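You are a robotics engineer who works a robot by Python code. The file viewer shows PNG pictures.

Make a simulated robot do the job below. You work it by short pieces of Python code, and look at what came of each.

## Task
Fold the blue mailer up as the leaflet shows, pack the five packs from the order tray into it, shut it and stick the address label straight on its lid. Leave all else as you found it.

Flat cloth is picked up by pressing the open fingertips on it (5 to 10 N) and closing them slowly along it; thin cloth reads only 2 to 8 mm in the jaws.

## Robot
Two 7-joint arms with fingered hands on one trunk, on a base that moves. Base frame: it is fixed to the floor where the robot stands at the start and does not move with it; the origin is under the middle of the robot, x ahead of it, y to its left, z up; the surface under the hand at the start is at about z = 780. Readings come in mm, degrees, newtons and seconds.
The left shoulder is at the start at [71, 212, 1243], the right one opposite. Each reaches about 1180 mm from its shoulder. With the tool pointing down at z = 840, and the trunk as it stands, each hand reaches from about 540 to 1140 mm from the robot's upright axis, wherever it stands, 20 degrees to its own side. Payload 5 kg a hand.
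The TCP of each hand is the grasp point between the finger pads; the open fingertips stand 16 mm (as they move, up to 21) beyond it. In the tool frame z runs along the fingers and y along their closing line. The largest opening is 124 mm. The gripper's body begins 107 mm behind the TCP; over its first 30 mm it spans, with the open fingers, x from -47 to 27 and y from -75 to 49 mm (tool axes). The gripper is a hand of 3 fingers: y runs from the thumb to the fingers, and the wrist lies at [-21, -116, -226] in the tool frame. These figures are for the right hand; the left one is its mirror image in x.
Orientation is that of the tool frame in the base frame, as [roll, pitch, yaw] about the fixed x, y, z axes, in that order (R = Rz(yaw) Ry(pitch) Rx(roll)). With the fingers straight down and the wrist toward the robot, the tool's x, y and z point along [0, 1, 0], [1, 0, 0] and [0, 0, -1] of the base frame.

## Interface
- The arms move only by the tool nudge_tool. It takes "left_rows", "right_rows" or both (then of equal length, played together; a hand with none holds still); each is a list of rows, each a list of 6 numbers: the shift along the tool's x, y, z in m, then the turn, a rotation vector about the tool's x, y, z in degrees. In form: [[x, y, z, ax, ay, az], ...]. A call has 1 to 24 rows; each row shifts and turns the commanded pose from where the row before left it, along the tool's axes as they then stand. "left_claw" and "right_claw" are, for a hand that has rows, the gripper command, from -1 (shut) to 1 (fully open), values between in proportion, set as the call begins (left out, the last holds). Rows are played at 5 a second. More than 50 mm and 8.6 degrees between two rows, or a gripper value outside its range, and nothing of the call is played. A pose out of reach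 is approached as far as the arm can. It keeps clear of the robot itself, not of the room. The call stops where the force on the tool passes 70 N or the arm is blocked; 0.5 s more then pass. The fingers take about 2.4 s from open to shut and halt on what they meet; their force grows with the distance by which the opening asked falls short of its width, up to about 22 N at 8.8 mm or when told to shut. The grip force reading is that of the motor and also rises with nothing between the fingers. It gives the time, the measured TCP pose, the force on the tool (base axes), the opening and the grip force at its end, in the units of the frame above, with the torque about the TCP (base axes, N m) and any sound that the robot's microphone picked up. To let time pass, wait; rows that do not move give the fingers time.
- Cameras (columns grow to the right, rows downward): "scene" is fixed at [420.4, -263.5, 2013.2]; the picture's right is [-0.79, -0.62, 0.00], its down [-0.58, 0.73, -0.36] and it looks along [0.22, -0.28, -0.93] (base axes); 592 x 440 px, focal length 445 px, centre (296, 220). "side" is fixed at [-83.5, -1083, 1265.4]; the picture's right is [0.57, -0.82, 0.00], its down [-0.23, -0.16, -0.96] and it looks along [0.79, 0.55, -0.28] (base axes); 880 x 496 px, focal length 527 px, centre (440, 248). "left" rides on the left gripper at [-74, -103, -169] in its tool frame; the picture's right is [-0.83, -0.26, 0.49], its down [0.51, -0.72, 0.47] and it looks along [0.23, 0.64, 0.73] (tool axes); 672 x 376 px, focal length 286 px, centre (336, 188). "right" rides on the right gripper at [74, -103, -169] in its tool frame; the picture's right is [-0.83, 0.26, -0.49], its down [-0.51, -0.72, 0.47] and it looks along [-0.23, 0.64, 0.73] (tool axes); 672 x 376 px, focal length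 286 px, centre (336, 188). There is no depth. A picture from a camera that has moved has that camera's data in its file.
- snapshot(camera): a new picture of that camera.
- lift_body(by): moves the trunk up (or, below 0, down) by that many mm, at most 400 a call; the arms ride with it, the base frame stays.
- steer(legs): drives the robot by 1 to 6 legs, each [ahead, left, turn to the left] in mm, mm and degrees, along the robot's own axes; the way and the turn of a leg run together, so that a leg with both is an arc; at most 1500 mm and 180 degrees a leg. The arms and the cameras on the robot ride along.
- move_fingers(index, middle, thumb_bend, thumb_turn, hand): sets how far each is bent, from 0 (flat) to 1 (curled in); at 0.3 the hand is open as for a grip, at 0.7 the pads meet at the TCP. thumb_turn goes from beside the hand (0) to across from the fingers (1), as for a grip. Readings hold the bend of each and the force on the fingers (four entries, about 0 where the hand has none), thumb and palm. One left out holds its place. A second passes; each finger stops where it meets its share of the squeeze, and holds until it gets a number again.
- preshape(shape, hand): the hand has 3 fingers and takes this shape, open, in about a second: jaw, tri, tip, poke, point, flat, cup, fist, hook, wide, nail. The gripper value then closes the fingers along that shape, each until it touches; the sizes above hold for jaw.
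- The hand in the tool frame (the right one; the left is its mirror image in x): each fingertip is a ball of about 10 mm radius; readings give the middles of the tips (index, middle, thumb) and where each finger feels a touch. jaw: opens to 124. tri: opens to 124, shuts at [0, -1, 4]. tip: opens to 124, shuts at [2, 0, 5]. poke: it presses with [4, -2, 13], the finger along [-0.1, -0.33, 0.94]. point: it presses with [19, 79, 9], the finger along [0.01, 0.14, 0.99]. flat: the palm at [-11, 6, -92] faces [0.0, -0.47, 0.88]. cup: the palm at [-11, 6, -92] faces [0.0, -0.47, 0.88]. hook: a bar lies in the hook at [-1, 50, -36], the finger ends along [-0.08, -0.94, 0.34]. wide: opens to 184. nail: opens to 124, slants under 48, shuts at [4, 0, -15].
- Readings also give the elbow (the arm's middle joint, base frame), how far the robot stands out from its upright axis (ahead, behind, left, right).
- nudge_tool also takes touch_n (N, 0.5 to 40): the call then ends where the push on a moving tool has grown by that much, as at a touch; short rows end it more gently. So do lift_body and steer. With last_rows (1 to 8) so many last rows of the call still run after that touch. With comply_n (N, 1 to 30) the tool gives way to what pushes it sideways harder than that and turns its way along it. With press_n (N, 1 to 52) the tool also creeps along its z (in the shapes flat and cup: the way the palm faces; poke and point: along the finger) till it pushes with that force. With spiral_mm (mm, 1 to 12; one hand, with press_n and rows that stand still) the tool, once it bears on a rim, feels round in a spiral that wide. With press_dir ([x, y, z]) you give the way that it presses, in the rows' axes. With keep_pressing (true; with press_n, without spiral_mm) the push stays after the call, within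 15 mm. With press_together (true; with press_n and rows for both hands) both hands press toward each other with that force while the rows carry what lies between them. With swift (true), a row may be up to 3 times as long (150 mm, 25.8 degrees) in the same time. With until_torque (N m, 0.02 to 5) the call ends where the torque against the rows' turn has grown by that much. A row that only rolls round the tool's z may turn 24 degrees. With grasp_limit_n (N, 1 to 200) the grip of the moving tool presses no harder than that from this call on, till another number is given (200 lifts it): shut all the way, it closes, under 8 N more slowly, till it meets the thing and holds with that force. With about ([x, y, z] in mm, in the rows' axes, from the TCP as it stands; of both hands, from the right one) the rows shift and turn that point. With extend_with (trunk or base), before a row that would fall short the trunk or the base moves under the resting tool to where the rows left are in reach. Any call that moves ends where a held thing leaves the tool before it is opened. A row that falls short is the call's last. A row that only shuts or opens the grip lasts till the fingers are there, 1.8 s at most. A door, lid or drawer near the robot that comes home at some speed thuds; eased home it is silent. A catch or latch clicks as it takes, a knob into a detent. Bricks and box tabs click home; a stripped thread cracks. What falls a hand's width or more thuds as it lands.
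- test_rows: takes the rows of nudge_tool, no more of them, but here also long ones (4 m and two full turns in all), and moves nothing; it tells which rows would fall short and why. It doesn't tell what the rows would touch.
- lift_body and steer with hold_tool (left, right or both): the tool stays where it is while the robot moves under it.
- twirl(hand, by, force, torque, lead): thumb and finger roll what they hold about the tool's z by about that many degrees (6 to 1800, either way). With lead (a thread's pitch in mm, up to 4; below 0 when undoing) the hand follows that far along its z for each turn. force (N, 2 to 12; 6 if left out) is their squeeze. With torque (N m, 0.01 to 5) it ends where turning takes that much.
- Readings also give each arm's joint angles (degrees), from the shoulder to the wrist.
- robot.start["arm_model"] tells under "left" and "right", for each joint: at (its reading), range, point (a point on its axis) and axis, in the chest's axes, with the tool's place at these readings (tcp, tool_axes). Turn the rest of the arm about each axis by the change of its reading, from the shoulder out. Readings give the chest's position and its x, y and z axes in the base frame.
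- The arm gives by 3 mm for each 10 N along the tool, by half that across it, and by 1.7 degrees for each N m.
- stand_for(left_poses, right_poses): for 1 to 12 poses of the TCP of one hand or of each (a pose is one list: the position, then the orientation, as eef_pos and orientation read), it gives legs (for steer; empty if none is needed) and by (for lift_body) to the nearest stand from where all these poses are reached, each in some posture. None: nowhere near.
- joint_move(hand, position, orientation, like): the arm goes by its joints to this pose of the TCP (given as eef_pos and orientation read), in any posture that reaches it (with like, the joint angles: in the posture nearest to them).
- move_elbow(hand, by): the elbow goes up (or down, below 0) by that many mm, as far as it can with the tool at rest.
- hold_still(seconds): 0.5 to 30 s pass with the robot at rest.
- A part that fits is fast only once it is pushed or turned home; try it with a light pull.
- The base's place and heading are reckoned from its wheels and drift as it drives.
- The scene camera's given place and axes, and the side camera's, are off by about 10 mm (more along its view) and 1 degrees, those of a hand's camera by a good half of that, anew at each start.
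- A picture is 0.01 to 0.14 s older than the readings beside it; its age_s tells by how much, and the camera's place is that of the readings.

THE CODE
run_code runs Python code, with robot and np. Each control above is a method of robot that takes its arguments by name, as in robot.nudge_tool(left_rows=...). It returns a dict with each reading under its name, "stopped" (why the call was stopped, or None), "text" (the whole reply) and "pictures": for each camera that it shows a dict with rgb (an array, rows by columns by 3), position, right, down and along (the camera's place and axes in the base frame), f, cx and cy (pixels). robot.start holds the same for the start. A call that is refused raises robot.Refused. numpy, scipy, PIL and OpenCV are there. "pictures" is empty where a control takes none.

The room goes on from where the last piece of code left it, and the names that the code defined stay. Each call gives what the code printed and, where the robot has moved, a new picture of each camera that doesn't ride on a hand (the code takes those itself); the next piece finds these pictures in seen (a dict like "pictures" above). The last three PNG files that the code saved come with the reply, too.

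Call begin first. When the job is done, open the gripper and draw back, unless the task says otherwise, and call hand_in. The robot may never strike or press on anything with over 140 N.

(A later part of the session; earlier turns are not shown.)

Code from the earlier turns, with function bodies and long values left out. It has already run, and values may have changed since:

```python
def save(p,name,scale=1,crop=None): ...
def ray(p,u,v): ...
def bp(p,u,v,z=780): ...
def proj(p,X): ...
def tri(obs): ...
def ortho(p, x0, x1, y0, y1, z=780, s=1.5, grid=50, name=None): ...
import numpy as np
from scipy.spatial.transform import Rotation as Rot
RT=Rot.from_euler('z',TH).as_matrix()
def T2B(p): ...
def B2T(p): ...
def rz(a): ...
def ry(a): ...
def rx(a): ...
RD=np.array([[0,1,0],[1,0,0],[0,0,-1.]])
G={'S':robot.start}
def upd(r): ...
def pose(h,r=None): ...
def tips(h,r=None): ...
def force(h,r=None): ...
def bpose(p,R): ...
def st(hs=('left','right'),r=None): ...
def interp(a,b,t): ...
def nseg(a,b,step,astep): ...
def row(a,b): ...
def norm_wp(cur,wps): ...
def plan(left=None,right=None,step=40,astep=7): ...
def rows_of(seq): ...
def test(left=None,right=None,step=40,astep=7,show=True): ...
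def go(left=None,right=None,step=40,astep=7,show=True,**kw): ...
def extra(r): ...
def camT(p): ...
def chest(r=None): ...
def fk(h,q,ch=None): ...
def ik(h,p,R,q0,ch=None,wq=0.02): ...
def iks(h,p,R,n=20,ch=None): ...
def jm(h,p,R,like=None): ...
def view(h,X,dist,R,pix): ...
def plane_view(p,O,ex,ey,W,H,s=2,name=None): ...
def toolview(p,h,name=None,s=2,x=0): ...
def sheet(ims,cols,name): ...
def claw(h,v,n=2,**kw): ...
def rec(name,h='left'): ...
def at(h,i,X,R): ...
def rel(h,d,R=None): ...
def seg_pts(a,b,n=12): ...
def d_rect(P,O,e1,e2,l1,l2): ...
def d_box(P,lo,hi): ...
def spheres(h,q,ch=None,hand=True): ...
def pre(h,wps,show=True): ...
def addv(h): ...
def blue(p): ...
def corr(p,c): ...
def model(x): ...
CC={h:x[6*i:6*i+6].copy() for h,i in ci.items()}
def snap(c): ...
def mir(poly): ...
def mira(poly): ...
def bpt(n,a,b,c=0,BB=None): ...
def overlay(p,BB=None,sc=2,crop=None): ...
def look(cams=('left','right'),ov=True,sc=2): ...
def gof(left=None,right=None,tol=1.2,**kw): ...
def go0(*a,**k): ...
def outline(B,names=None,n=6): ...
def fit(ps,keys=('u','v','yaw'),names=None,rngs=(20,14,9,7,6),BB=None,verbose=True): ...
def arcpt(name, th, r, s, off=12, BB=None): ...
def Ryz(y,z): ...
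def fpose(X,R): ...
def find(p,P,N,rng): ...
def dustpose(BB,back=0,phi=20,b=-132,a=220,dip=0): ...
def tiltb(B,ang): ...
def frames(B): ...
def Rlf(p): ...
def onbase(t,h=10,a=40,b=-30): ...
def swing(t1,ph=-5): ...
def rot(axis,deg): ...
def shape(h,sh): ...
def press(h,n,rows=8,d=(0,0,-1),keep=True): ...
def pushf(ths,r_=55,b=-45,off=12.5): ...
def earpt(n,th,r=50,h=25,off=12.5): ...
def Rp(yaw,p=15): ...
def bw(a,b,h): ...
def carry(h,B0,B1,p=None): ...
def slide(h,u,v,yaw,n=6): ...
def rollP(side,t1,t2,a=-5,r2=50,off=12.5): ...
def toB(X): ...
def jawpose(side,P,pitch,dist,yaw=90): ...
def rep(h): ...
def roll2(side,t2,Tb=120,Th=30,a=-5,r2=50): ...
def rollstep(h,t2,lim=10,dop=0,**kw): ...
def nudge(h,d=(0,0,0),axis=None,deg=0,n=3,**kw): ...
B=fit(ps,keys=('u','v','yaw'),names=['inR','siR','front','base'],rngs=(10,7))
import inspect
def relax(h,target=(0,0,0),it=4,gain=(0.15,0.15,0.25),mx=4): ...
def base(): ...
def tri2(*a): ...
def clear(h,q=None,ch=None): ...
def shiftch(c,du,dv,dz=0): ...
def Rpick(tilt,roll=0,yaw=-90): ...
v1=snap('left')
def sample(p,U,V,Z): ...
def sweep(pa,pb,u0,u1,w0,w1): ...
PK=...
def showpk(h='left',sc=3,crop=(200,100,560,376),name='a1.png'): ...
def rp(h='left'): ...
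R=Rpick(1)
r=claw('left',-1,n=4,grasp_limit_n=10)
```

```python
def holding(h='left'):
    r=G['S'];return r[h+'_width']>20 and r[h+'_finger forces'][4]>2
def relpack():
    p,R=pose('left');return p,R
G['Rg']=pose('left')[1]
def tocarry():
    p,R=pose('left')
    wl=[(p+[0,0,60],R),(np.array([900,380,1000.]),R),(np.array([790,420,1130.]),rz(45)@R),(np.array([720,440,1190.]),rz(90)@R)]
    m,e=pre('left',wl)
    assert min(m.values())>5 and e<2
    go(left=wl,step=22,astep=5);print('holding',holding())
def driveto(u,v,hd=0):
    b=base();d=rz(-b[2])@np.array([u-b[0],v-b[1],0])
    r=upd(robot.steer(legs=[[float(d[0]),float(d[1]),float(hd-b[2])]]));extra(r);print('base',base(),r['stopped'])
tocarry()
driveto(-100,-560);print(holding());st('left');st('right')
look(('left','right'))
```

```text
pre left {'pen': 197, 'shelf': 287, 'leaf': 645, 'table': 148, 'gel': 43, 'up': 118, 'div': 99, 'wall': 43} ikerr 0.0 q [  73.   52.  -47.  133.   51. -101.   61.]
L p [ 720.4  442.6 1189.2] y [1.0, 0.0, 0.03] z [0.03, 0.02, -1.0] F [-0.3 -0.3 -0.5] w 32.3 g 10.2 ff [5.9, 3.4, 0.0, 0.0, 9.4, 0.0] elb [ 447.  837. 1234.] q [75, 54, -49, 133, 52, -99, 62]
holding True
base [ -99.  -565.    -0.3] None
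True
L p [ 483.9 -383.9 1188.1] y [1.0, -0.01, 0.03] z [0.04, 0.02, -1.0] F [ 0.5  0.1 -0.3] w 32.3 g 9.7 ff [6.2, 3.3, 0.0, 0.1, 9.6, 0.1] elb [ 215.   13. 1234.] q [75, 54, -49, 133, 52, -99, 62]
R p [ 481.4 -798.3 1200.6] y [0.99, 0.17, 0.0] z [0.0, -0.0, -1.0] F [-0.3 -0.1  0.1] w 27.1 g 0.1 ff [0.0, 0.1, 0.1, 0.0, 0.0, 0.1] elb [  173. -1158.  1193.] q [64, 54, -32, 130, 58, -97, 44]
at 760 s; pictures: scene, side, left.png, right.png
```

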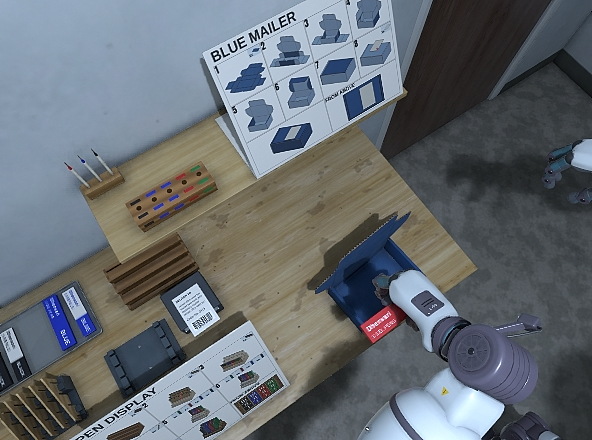

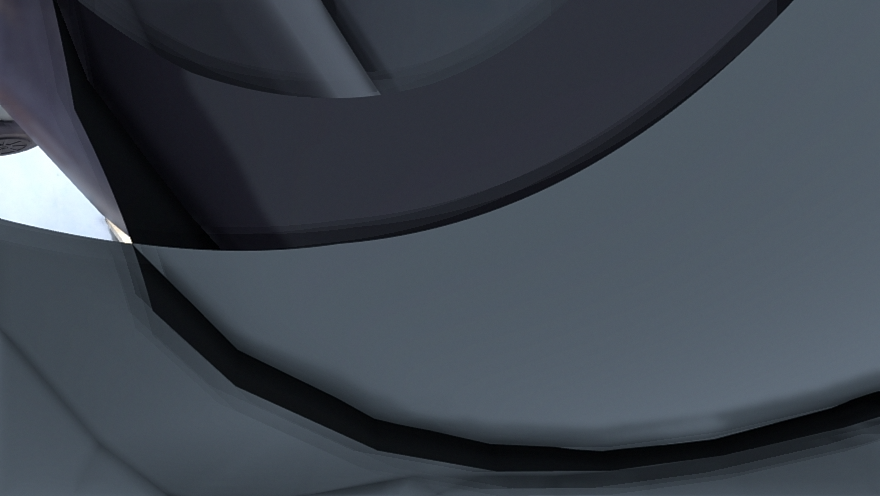

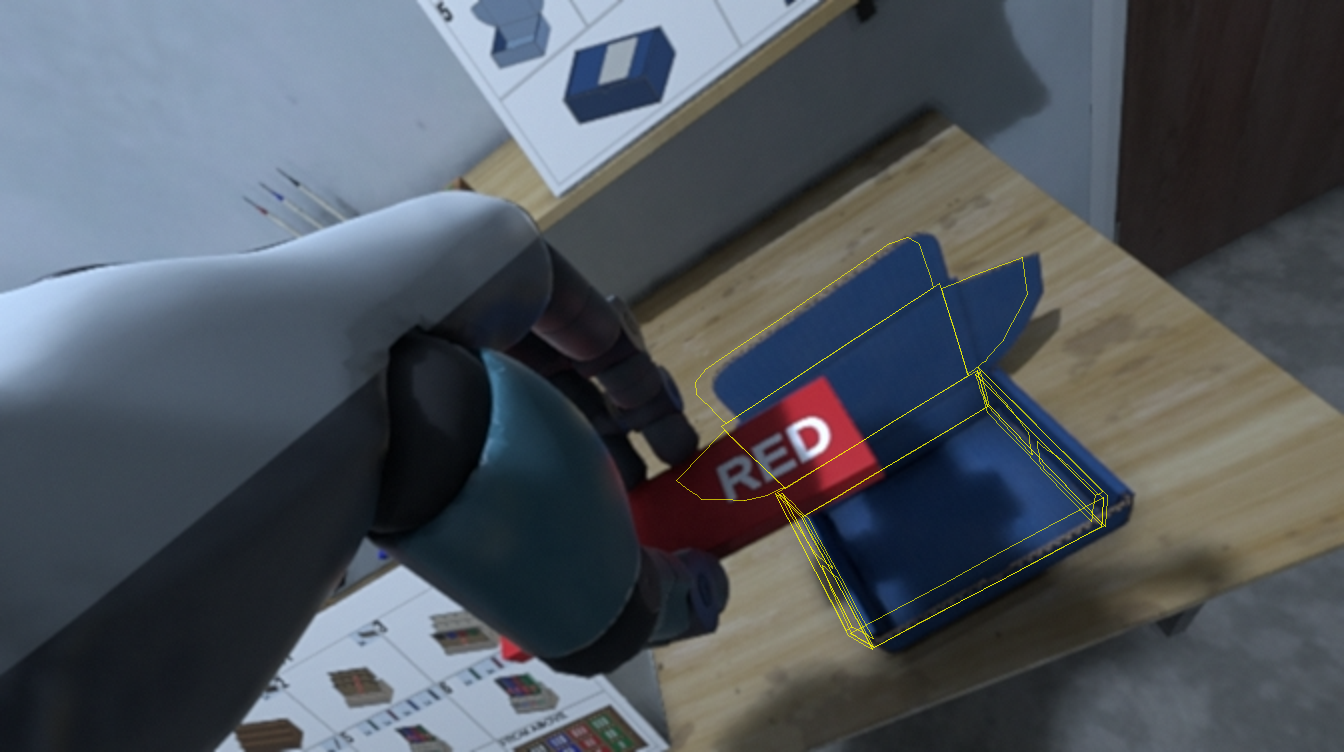

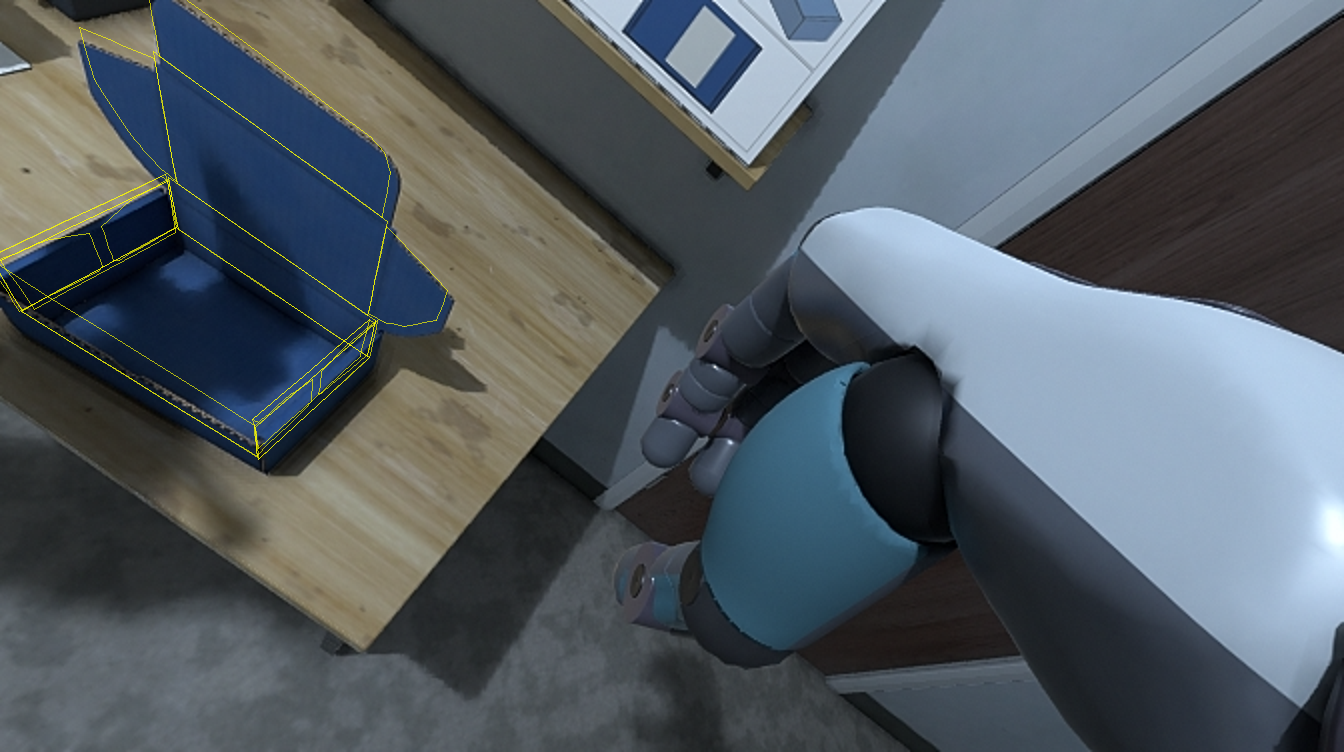

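```python
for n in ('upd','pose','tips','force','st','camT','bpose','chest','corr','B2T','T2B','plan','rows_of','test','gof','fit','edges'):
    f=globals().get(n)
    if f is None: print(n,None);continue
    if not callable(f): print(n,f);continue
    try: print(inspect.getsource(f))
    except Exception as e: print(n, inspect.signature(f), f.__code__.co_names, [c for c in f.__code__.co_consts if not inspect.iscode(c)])
```

```text
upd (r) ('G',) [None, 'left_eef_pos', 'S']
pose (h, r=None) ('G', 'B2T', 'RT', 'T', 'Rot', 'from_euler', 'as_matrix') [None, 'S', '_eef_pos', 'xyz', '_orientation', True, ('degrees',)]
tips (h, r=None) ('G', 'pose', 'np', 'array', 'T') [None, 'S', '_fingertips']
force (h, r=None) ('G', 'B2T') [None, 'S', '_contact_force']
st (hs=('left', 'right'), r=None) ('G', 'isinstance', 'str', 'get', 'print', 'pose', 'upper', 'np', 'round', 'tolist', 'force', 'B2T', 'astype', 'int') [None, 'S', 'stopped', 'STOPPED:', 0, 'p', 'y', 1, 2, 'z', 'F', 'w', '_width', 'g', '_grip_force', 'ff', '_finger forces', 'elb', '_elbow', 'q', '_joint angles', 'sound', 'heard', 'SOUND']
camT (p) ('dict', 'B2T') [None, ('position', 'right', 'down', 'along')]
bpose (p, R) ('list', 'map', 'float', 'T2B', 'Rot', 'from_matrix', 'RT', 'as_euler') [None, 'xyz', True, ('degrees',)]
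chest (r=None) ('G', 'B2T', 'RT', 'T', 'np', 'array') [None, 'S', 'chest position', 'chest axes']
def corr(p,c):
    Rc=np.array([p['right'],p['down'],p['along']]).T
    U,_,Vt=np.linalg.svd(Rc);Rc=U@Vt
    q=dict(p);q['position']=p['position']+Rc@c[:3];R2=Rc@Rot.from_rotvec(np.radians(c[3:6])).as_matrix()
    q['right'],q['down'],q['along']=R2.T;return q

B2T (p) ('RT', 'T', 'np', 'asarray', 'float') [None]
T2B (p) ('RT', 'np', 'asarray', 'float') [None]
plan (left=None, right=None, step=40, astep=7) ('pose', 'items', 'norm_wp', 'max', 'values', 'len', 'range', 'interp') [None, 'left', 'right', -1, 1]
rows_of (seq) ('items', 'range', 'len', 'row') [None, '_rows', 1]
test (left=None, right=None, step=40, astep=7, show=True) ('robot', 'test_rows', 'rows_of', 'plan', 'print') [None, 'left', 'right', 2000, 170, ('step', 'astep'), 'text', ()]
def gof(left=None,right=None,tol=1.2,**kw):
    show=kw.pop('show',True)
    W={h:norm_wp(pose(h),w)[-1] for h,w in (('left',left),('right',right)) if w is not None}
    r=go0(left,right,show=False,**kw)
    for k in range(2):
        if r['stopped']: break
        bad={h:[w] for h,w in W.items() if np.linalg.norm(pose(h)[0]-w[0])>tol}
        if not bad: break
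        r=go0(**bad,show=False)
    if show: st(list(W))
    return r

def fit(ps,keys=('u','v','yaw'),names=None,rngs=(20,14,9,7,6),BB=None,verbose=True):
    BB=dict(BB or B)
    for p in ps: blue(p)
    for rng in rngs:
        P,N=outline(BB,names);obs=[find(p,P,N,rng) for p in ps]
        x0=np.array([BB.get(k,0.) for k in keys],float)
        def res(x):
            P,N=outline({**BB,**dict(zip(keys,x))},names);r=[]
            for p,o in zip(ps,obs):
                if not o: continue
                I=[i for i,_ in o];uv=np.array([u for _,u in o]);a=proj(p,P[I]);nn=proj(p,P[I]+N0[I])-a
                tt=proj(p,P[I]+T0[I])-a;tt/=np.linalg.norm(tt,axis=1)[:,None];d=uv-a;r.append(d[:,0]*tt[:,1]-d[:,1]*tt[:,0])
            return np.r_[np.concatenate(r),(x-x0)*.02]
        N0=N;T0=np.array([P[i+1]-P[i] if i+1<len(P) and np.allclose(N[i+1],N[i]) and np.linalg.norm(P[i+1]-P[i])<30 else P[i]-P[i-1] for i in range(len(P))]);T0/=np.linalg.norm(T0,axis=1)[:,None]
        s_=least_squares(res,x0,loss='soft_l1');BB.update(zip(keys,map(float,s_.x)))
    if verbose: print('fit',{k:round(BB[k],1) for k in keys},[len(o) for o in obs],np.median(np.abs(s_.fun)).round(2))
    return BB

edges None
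at 760 s; pictures: none, as the robot has not moved
```

```python
G['D']=(np.eye(3),np.zeros(3))  # in base frame: true = Rd@odo+td
def applyD(r):
    Rd,td=G['D'];q=dict(r)
    for h in('left','right'):
        q[h+'_eef_pos']=list(Rd@np.array(r[h+'_eef_pos'])+td);q[h+'_elbow']=list(Rd@np.array(r[h+'_elbow'])+td)
        q[h+'_orientation']=list(Rot.from_matrix(Rd@Rot.from_euler('xyz',r[h+'_orientation'],degrees=True).as_matrix()).as_euler('xyz',degrees=True))
        q[h+'_contact_force']=list(Rd@np.array(r[h+'_contact_force']))
    q['chest position']=list(Rd@np.array(r['chest position'])+td);q['chest axes']=(np.array(r['chest axes'])@Rd.T).tolist()
    x,y,hd=r['robot x, y, heading'];X=Rd@[x,y,0]+td;q['robot x, y, heading']=[X[0],X[1],hd+np.degrees(np.arctan2(Rd[1,0],Rd[0,0]))]
    return q
G['raw']=G['S']
def upd(r):
    if 'left_eef_pos' in r: G['raw']=r;G['S']=applyD(r);return G['S']
    return r
def snap(c):
    p=dict(robot.snapshot(camera=c)['pictures'][c])
    if c in('left','right'):
        Rd,td=G['D'];p['position']=Rd@np.array(p['position'])+td
        for k in('right','down','along'): p[k]=Rd@np.array(p[k])
    return corr(camT(p),CC[c])
def bpose(p,R):
    Rd,td=G['D'];return list(map(float,Rd.T@(T2B(p)-td)))+list(map(float,Rot.from_matrix(Rd.T@RT@R).as_euler('xyz',degrees=True)))
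def addD(obs,true,dyaw=0):
    # point seen at obs (T) is truly at true (T), with a turn dyaw about it
    o=T2B([obs[0],obs[1],0]);t=T2B([true[0],true[1],0]);Rn=rz(dyaw);tn=t-Rn@o
    Rd,td=G['D'];G['D']=(Rn@Rd,Rn@td+tn);upd(G['raw'])
    print('drift step',np.round(np.array(true[:2])-obs[:2],1),round(dyaw,2),'base',base().round(1))
sc=snap('scene');G['wood']=True
Bs=fit([sc],BB=B)
overlay(sc,Bs,5,(290,190,450,350)).save('a1.png')
B0=dict(B);B0['u']-=8;B0['v']-=12
Bh=fit([G['left'],G['right']],BB=B0)
overlay(G['left'],Bh,2).save('left.png');overlay(G['right'],Bh,2).save('right.png')
```

```text
fit {'u': 594.9, 'v': -459.7, 'yaw': 3.7} [34] 0.25
fit {'u': 574.5, 'v': -473.2, 'yaw': 4.8} [92, 74] 0.58
at 760 s; pictures: a1.png, left.png, right.png
```

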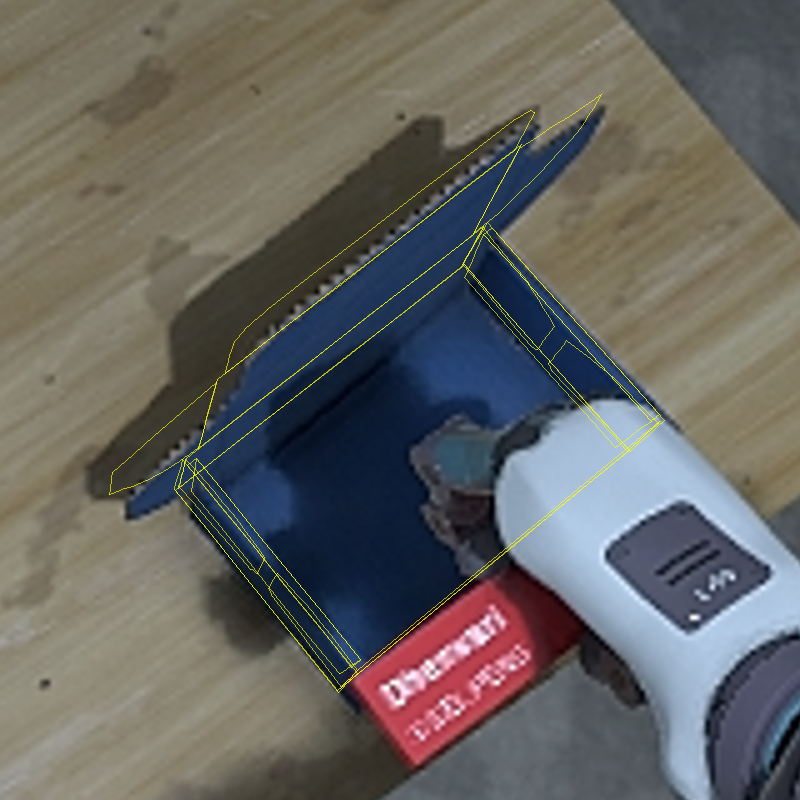

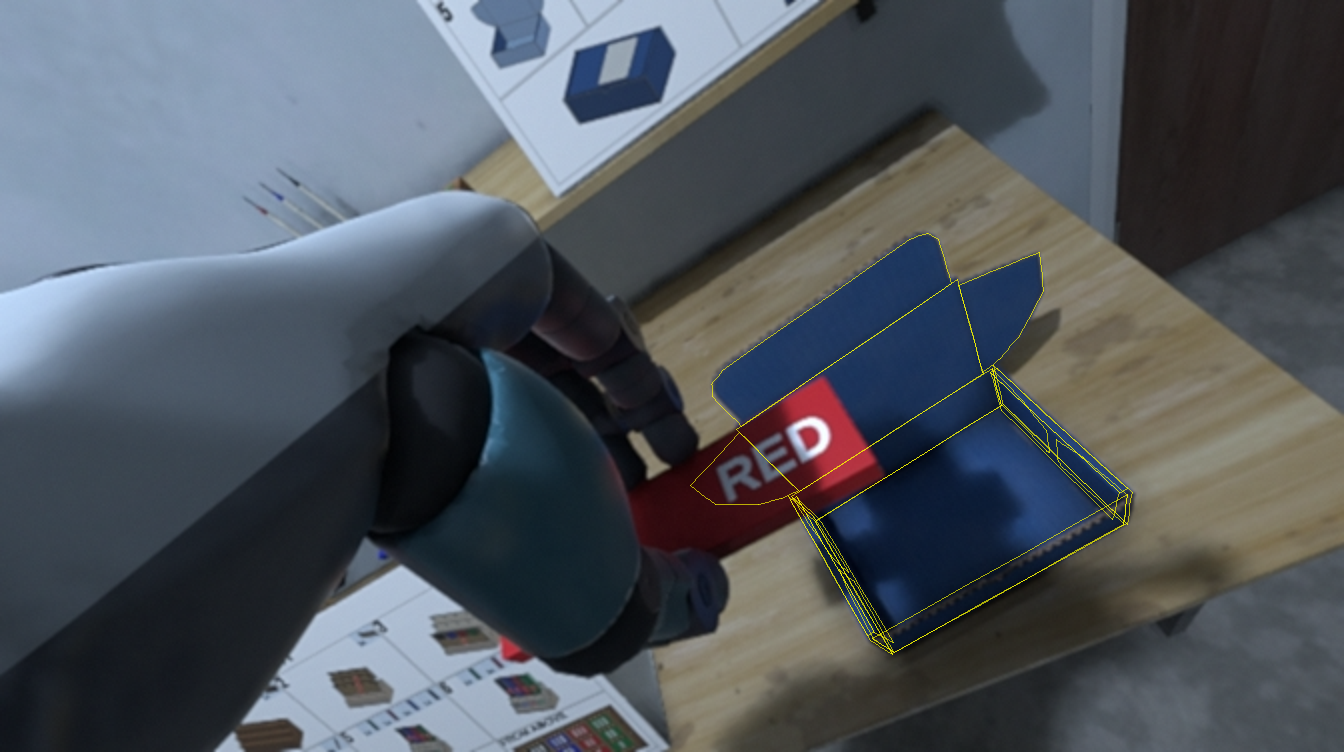

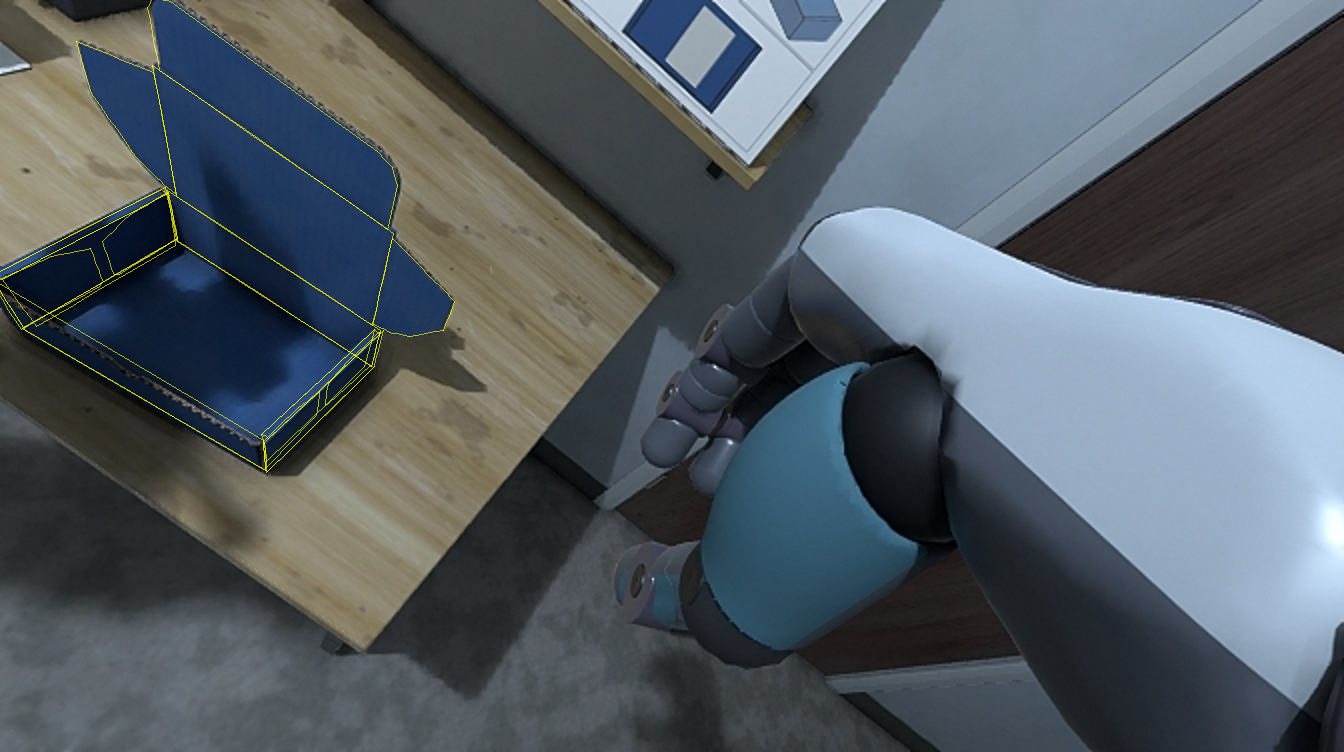

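```python
B.update(u=582,v=-461,yaw=4)
addD((Bh['u'],Bh['v']),(B['u'],B['v']),B['yaw']-Bh['yaw'])
def Rplace(): return rz(B['yaw']+90-G['pyaw'])@G['Rg']
G['pyaw']=0.3
def above(db=-7.5,a=-2):
    R=Rplace()
    wl=[(bw(-40,db,300),R),(bw(a-6,db,200),R),(bw(a-2,db,110),R)]
    m,e=pre('left',wl);assert min(m.values())>5 and e<2
    gof(left=wl,step=20,astep=5)
above();look(('left','right'))
```

```text
drift step [ 7.5 12.2] -0.78 base [ -92.7 -543.7   -1.1]
pre left {'pen': 235, 'shelf': 278, 'leaf': 287, 'table': 187, 'gel': 888, 'up': 397, 'div': 540, 'wall': 485} ikerr 0.0 q [ 61.  38. -68. 111.  21. -82.  71.]
L p [ 579.1 -468.3  891.5] y [1.0, 0.06, 0.03] z [0.03, 0.03, -1.0] F [-0.2  0.3 -0.8] w 31.8 g 10.0 ff [6.2, 3.0, 0.0, 0.0, 9.3, 0.0] elb [ 245.  -68. 1094.] q [60, 38, -68, 111, 20, -82, 70]
at 765 s; pictures: scene, side, left.png, right.png
```

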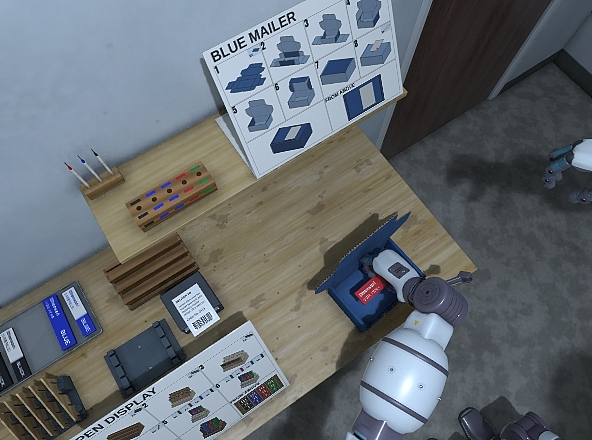

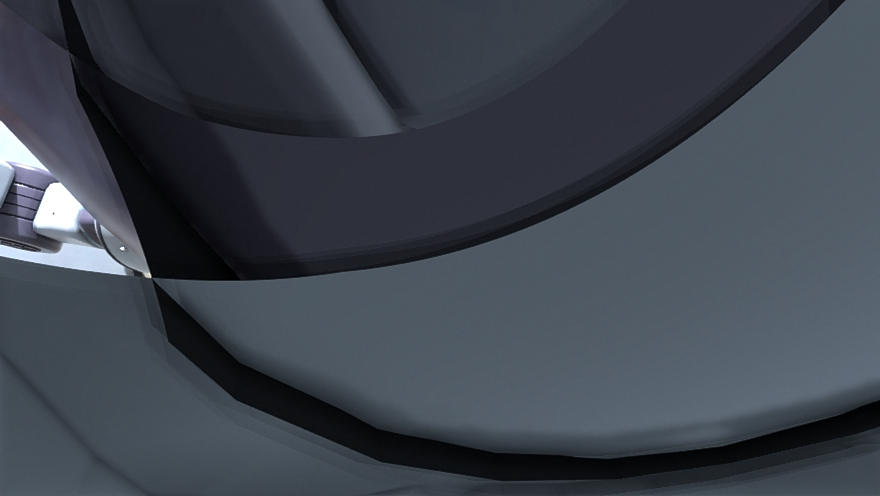

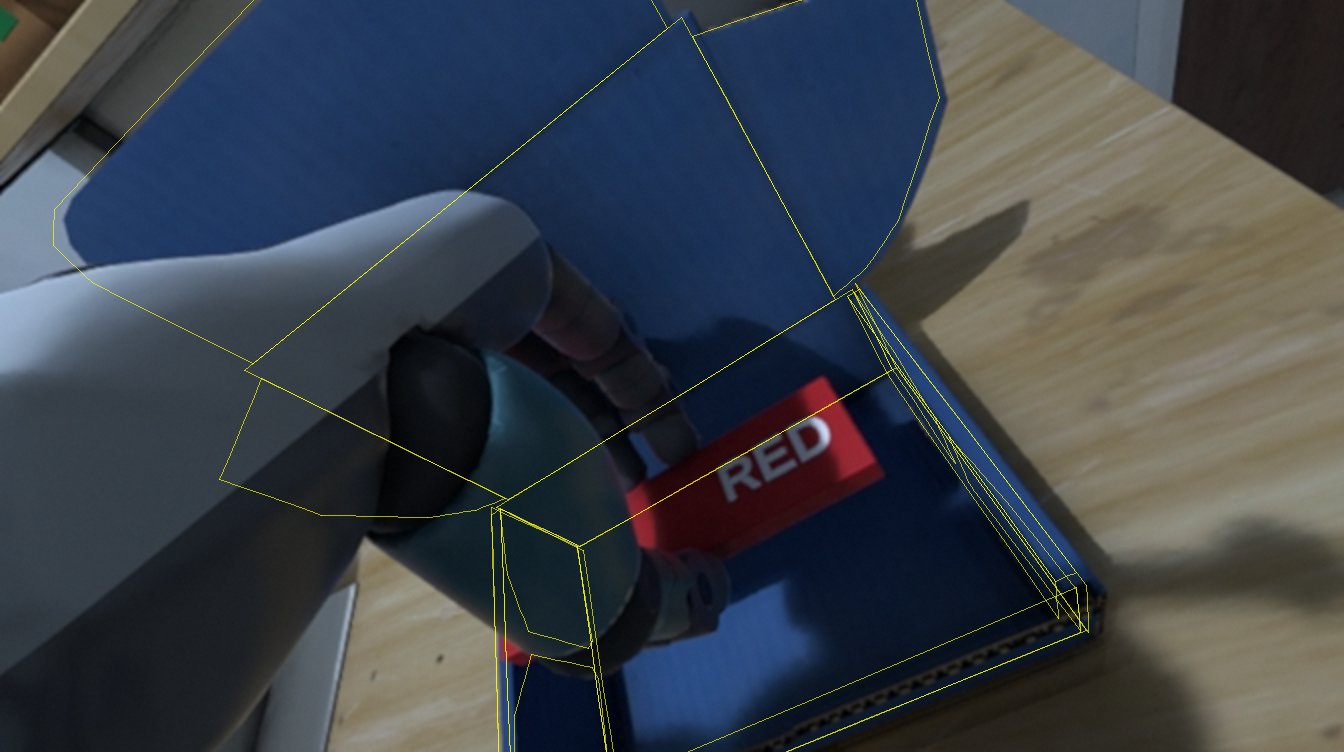

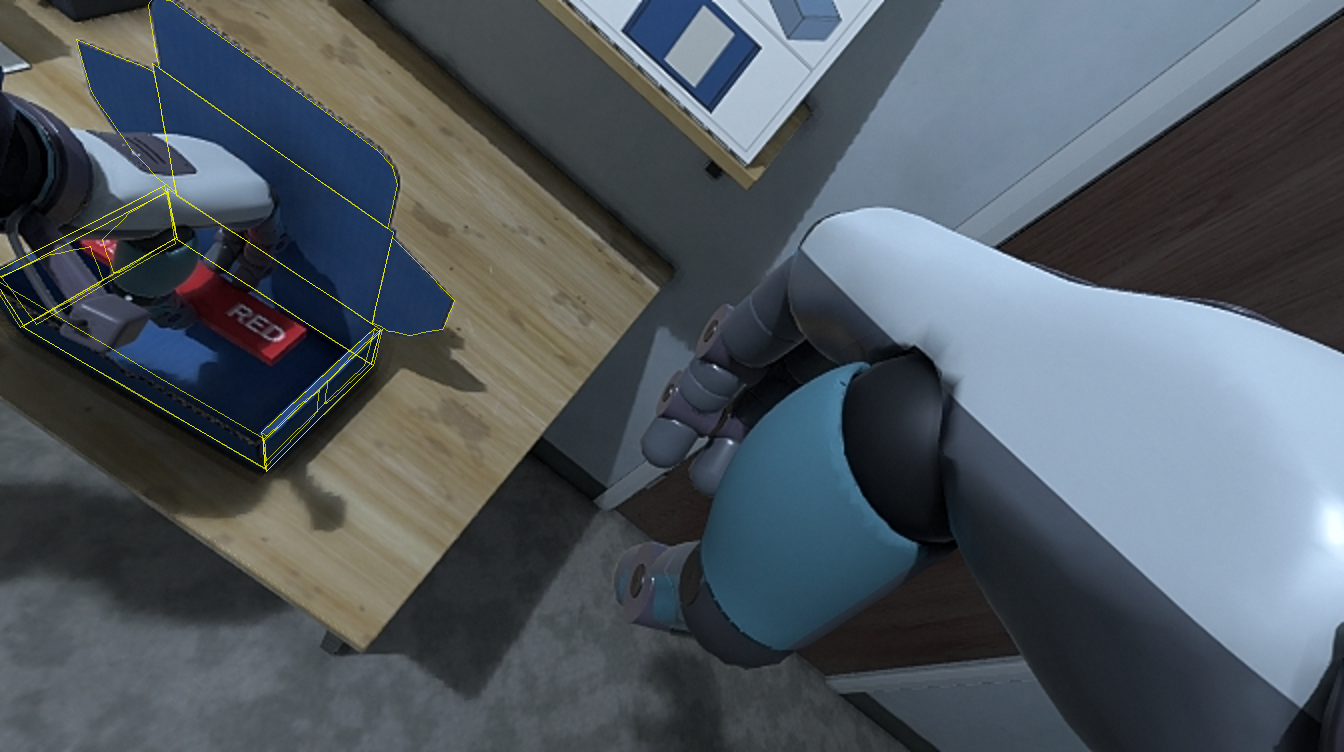

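```python
def lower(hb,db=-9,a=-2):
    R=Rplace()
    r=go(left=[(bw(a,db,hb+35),R)],step=6,touch_n=2.5,show=False);print(toB(pose('left')[0]),r['stopped'])
    if not r['stopped']:
        r=go(left=[(bw(a,db,hb+8),R)],step=2.5,touch_n=2,show=False);print(toB(pose('left')[0]),r['stopped'])
    rp()
lower(1);look(('left',))
```

```text
[-2.1 -9.3 36.9] None
   >> stopped in row 10 (left hand): the force on the tool changed by as much as was asked; the commanded pose now lies on the row's line, as far along as the tool got
STOPPED: stopped in row 10 (left hand): the force on the tool changed by as much as was asked; the commanded pose now lies on the row's line, as far along as the tool got
[-3.5 -9.2 17.3] stopped in row 10 (left hand): the force on the tool changed by as much as was asked; the commanded pose now lies on the row's line, as far along as the tool got
left tips [[604.8, -476.4, 795.5], [604.2, -453.5, 796.0], [551.3, -472.9, 795.2]] F [-0.7  0.1  0.2] ff [6.0, 2.9, 9.8, 0.1] w 32.9
at 772 s; pictures: scene, side, left.png
```

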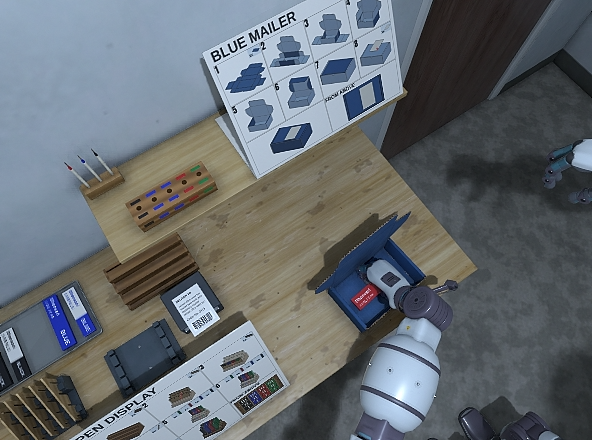

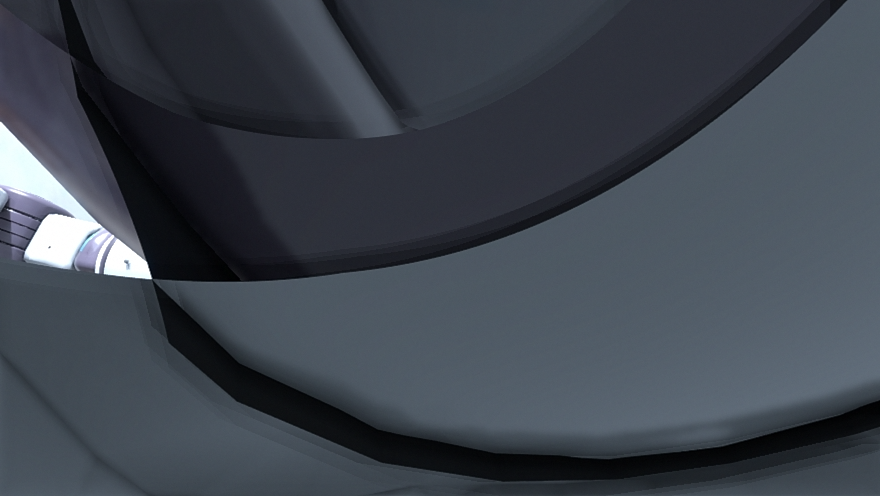

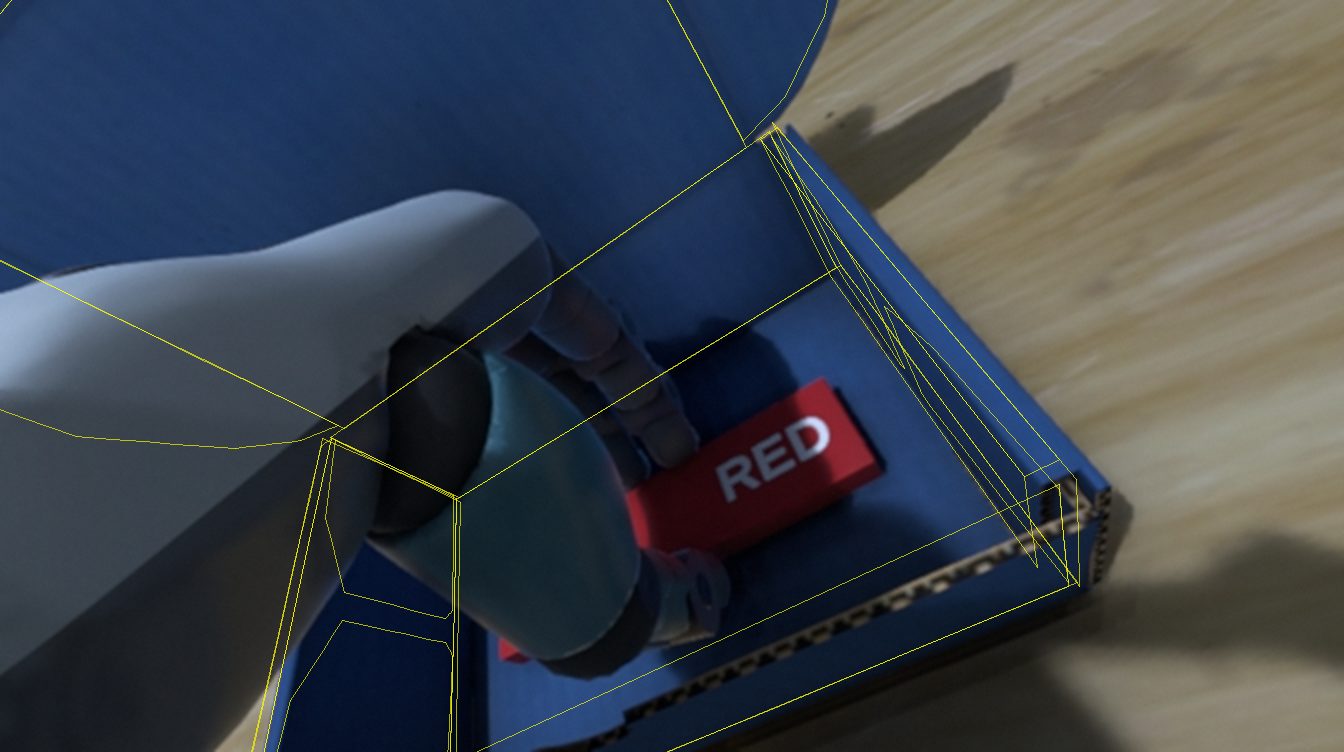

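```python
def release(w=43):
    r=claw('left',w/62-1,n=4,grasp_limit_n=200);extra(r);rp()
    p,R=pose('left')
    go(left=[(p+[0,0,25],R)],step=6,show=False)
    go(left=[(p+[-4,0,110],R),(p+[-40,0,200],R)],step=20,show=False)
def homeL():
    b=base();wl=[(np.array([b[0]+583,b[1]+185,1190.]),rz(0)@RD)]
    m,e=pre('left',wl);assert min(m.values())>5 and e<2
    go(left=wl,step=30,show=False)
release();G['in1']=snap('left');overlay(G['in1'],None,2).save('a2.png')
homeL()
driveto(137,255);print(clear('left'),clear('right'))
def lookpk():
    wl=[(np.array([800,420,1130.]),Rpick(10,0,-45)),(np.array([940,420,980.]),Rpick(12))]
    m,e=pre('left',wl);assert min(m.values())>15 and e<2
    go(left=wl,step=30,astep=7,left_claw=0.0,show=False)
    G['left']=snap('left');ortho(G['left'],870,1090,190,530,z=792,s=3,grid=20,name='o1.png')
lookpk()
```

```text
left tips [[609.7, -475.8, 795.8], [608.2, -454.6, 796.1], [545.3, -472.8, 794.3]] F [-0.7 -0.3  0.7] ff [0.0, 0.4, 0.4, 0.0] w 43.2
pre left {'pen': 290, 'shelf': 325, 'leaf': 333, 'table': 326, 'gel': 891, 'up': 391, 'div': 541, 'wall': 534} ikerr 0.0 q [  74.   55.  -47.  132.   54. -100.   62.]
base [135.3 253.4  -0.2] None
{'pen': 261, 'shelf': 441, 'leaf': 745, 'table': 381, 'gel': 398, 'up': 302, 'div': 364, 'wall': 343} {'pen': 215, 'shelf': 223, 'leaf': 367, 'table': 342, 'gel': 656, 'up': 442, 'div': 476, 'wall': 342}
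pre left {'pen': 216, 'shelf': 334, 'leaf': 690, 'table': 273, 'gel': 137, 'up': 171, 'div': 166, 'wall': 115} ikerr 0.0 q [ 72.  37. -54.  77.  90. -71. -67.]
at 791 s; pictures: scene, side, a2.png, o1.png
```

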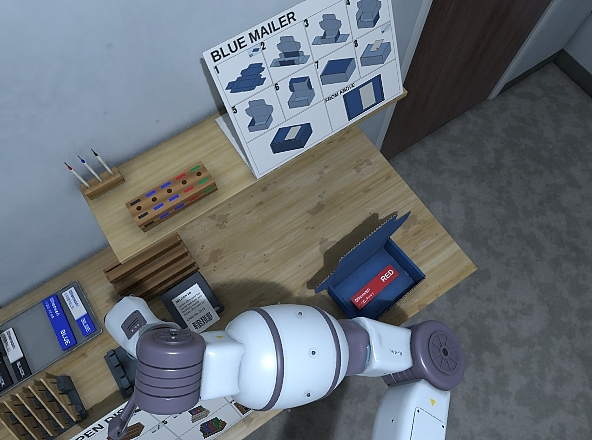

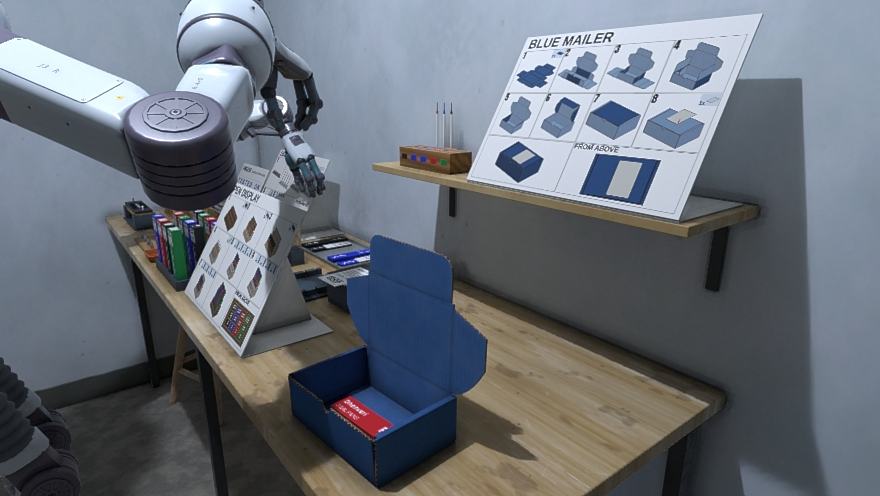

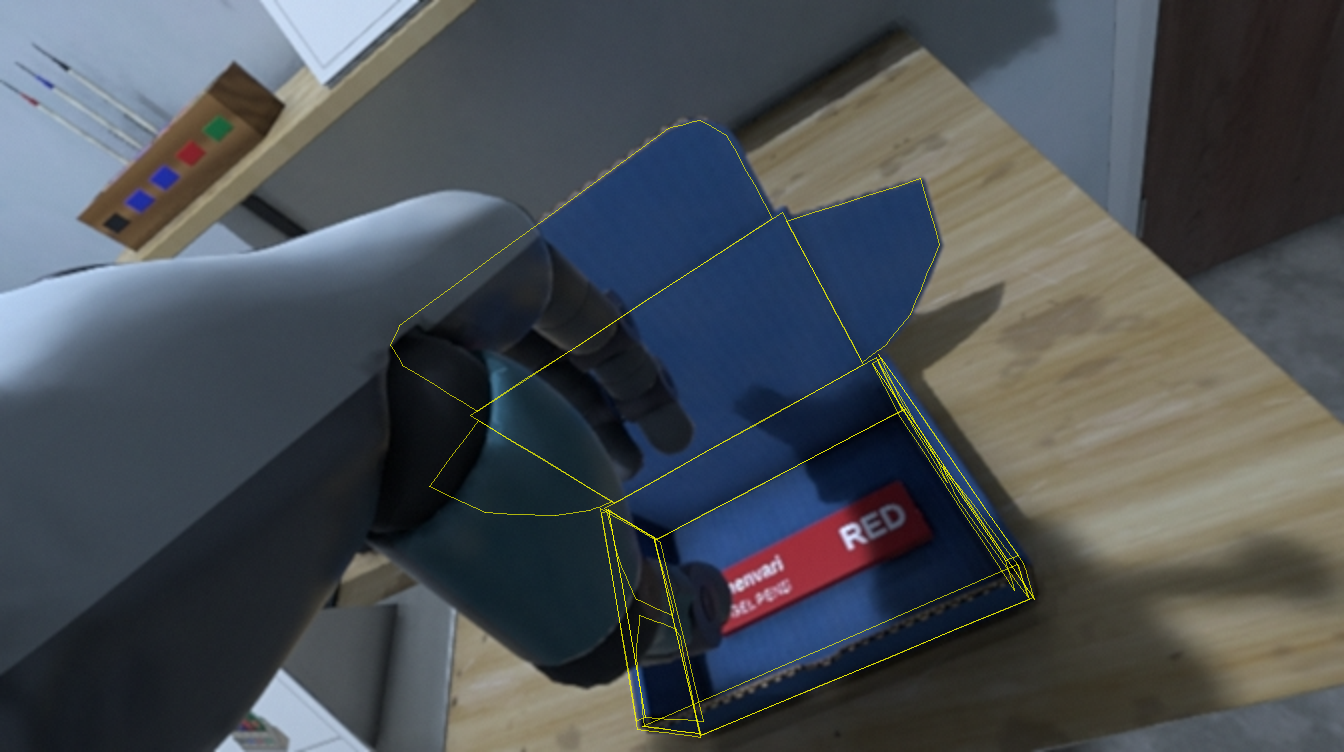

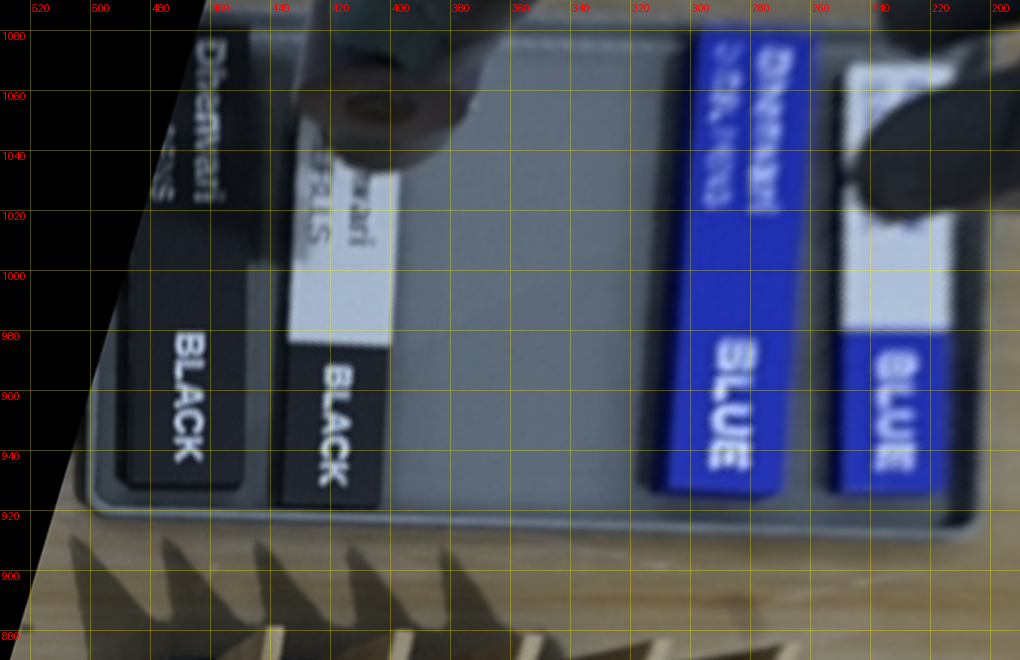

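```python
from scipy.optimize import minimize
from scipy.ndimage import gaussian_filter
def regtray(ref,cur,x0=None,z=786):
    Ua,Va=np.meshgrid(np.arange(872,894,1.),np.arange(195,420 if ref is v1 else 490,1.));Ub,Vb=np.meshgrid(np.arange(894,985,1.),np.arange(192,214,1.))
    U=np.r_[Ua.ravel(),Ub.ravel()];V=np.r_[Va.ravel(),Vb.ravel()];a=sample(ref,U,V,z);c=np.array([900,340.])
    def f(x):
        t=np.radians(x[2]);du,dv=U-c[0],V-c[1]
        b=sample(cur,c[0]+x[0]+du*np.cos(t)-dv*np.sin(t),c[1]+x[1]+du*np.sin(t)+dv*np.cos(t),z)
        return -np.corrcoef(a,b)[0,1] if b.std()>0 else 1
    best=min((f([i,j,k]),i,j,k) for i in range(-40,41,3) for j in range(-30,31,3) for k in(-2,-1,0,1,2))
    s=minimize(f,best[1:],method='Nelder-Mead',options=dict(initial_simplex=np.array(best[1:])+np.array([[0,0,0],[1.5,0,0],[0,1.5,0],[0,0,.5]])))
    print('reg',s.x.round(2),round(-s.fun,3));return c+s.x[:2],c,-s.x[2],-s.fun
o,c,dy,q=regtray(v1,G['left'])
assert q>0.75
addD(o,c,dy)
G['left']=snap('left');G['trayref']=G['left'];ortho(G['left'],870,1090,190,530,z=792,s=3,grid=20,name='o1.png')
```

```text
reg [27.7 -3.6 -1.2] 0.944
drift step [-27.7   3.6] 1.21 base [109.5 240.3   1. ]
at 791 s; pictures: o1.png
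```

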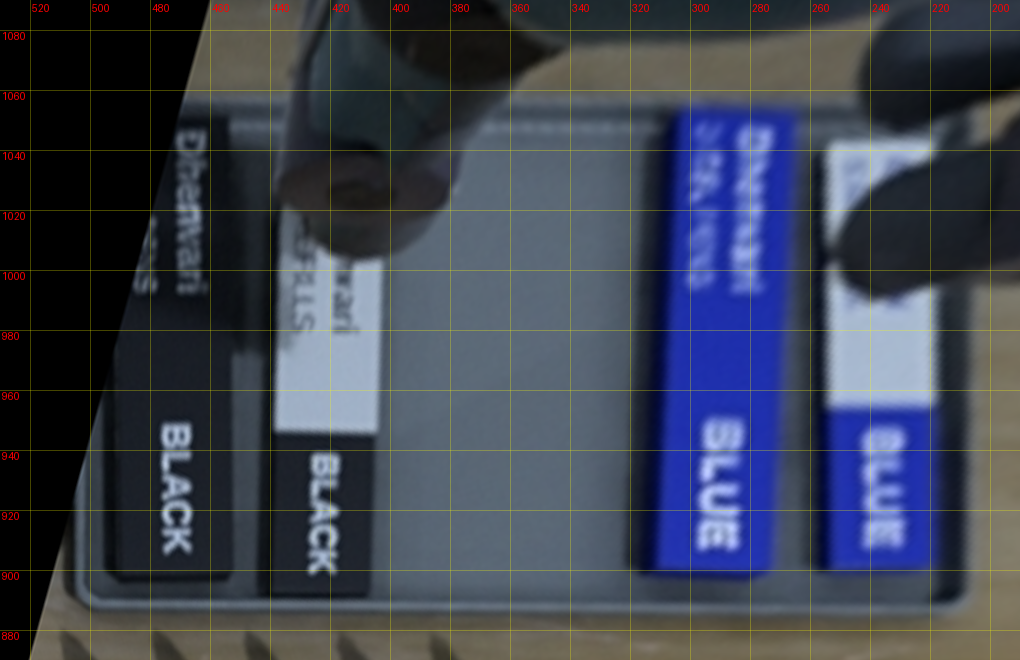

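```python
PK.pop('red');PK['blue'].update(c=(976.5,289.5),yaw=-3.0)
driveto(140,245,1.0)
G['left']=snap('left');o,c,dy,q=regtray(G['trayref'],G['left']);assert q>0.75;addD(o,c,dy)
def hover(name,w,fin,tilt=1,du=-8,z=826):
    # fin: finger tip centre this far right of the pack's right edge
    P=PK[name];R=rz(P['yaw'])@Rpick(tilt);off=-P['W']/2-fin+(w/2+9.3)
    X=np.array([*P['c'],0])+rz(P['yaw'])@[du,off,0]
    wl=[(X+[0,0,900],R),(X+[0,0,z],R)];m,e=pre('left',wl+[(X+[0,0,798],R)]);assert min(m.values())>8 and e<2
    go(left=wl[:1],step=20,left_claw=w/62-1,show=False);gof(left=wl[1:],step=12,show=False);rp();G['X']=X;G['R']=R
hover('blue',54,5);showpk()
```

```text
base [137.5 245.9   1. ] None
reg [ 0.6 -1.6  0.1] 0.974
drift step [-0.6  1.7] -0.11 base [136.7 249.    0.9]
pre left {'pen': 141, 'shelf': 226, 'leaf': 585, 'table': 93, 'gel': 88, 'up': 104, 'div': 56, 'wall': 37} ikerr 0.0 q [ 72.  13. -60.  39.  92. -70. -83.]
  off target left 3.7 0.4
left tips [[958.4, 263.9, 821.7], [982.1, 262.7, 821.9], [971.2, 337.9, 823.6]] F [ 0.5 -0.8 -1.1] ff [0.0, 0.0, 0.0, 0.0] w 53.8
at 799 s; pictures: scene, side, a1.png
```

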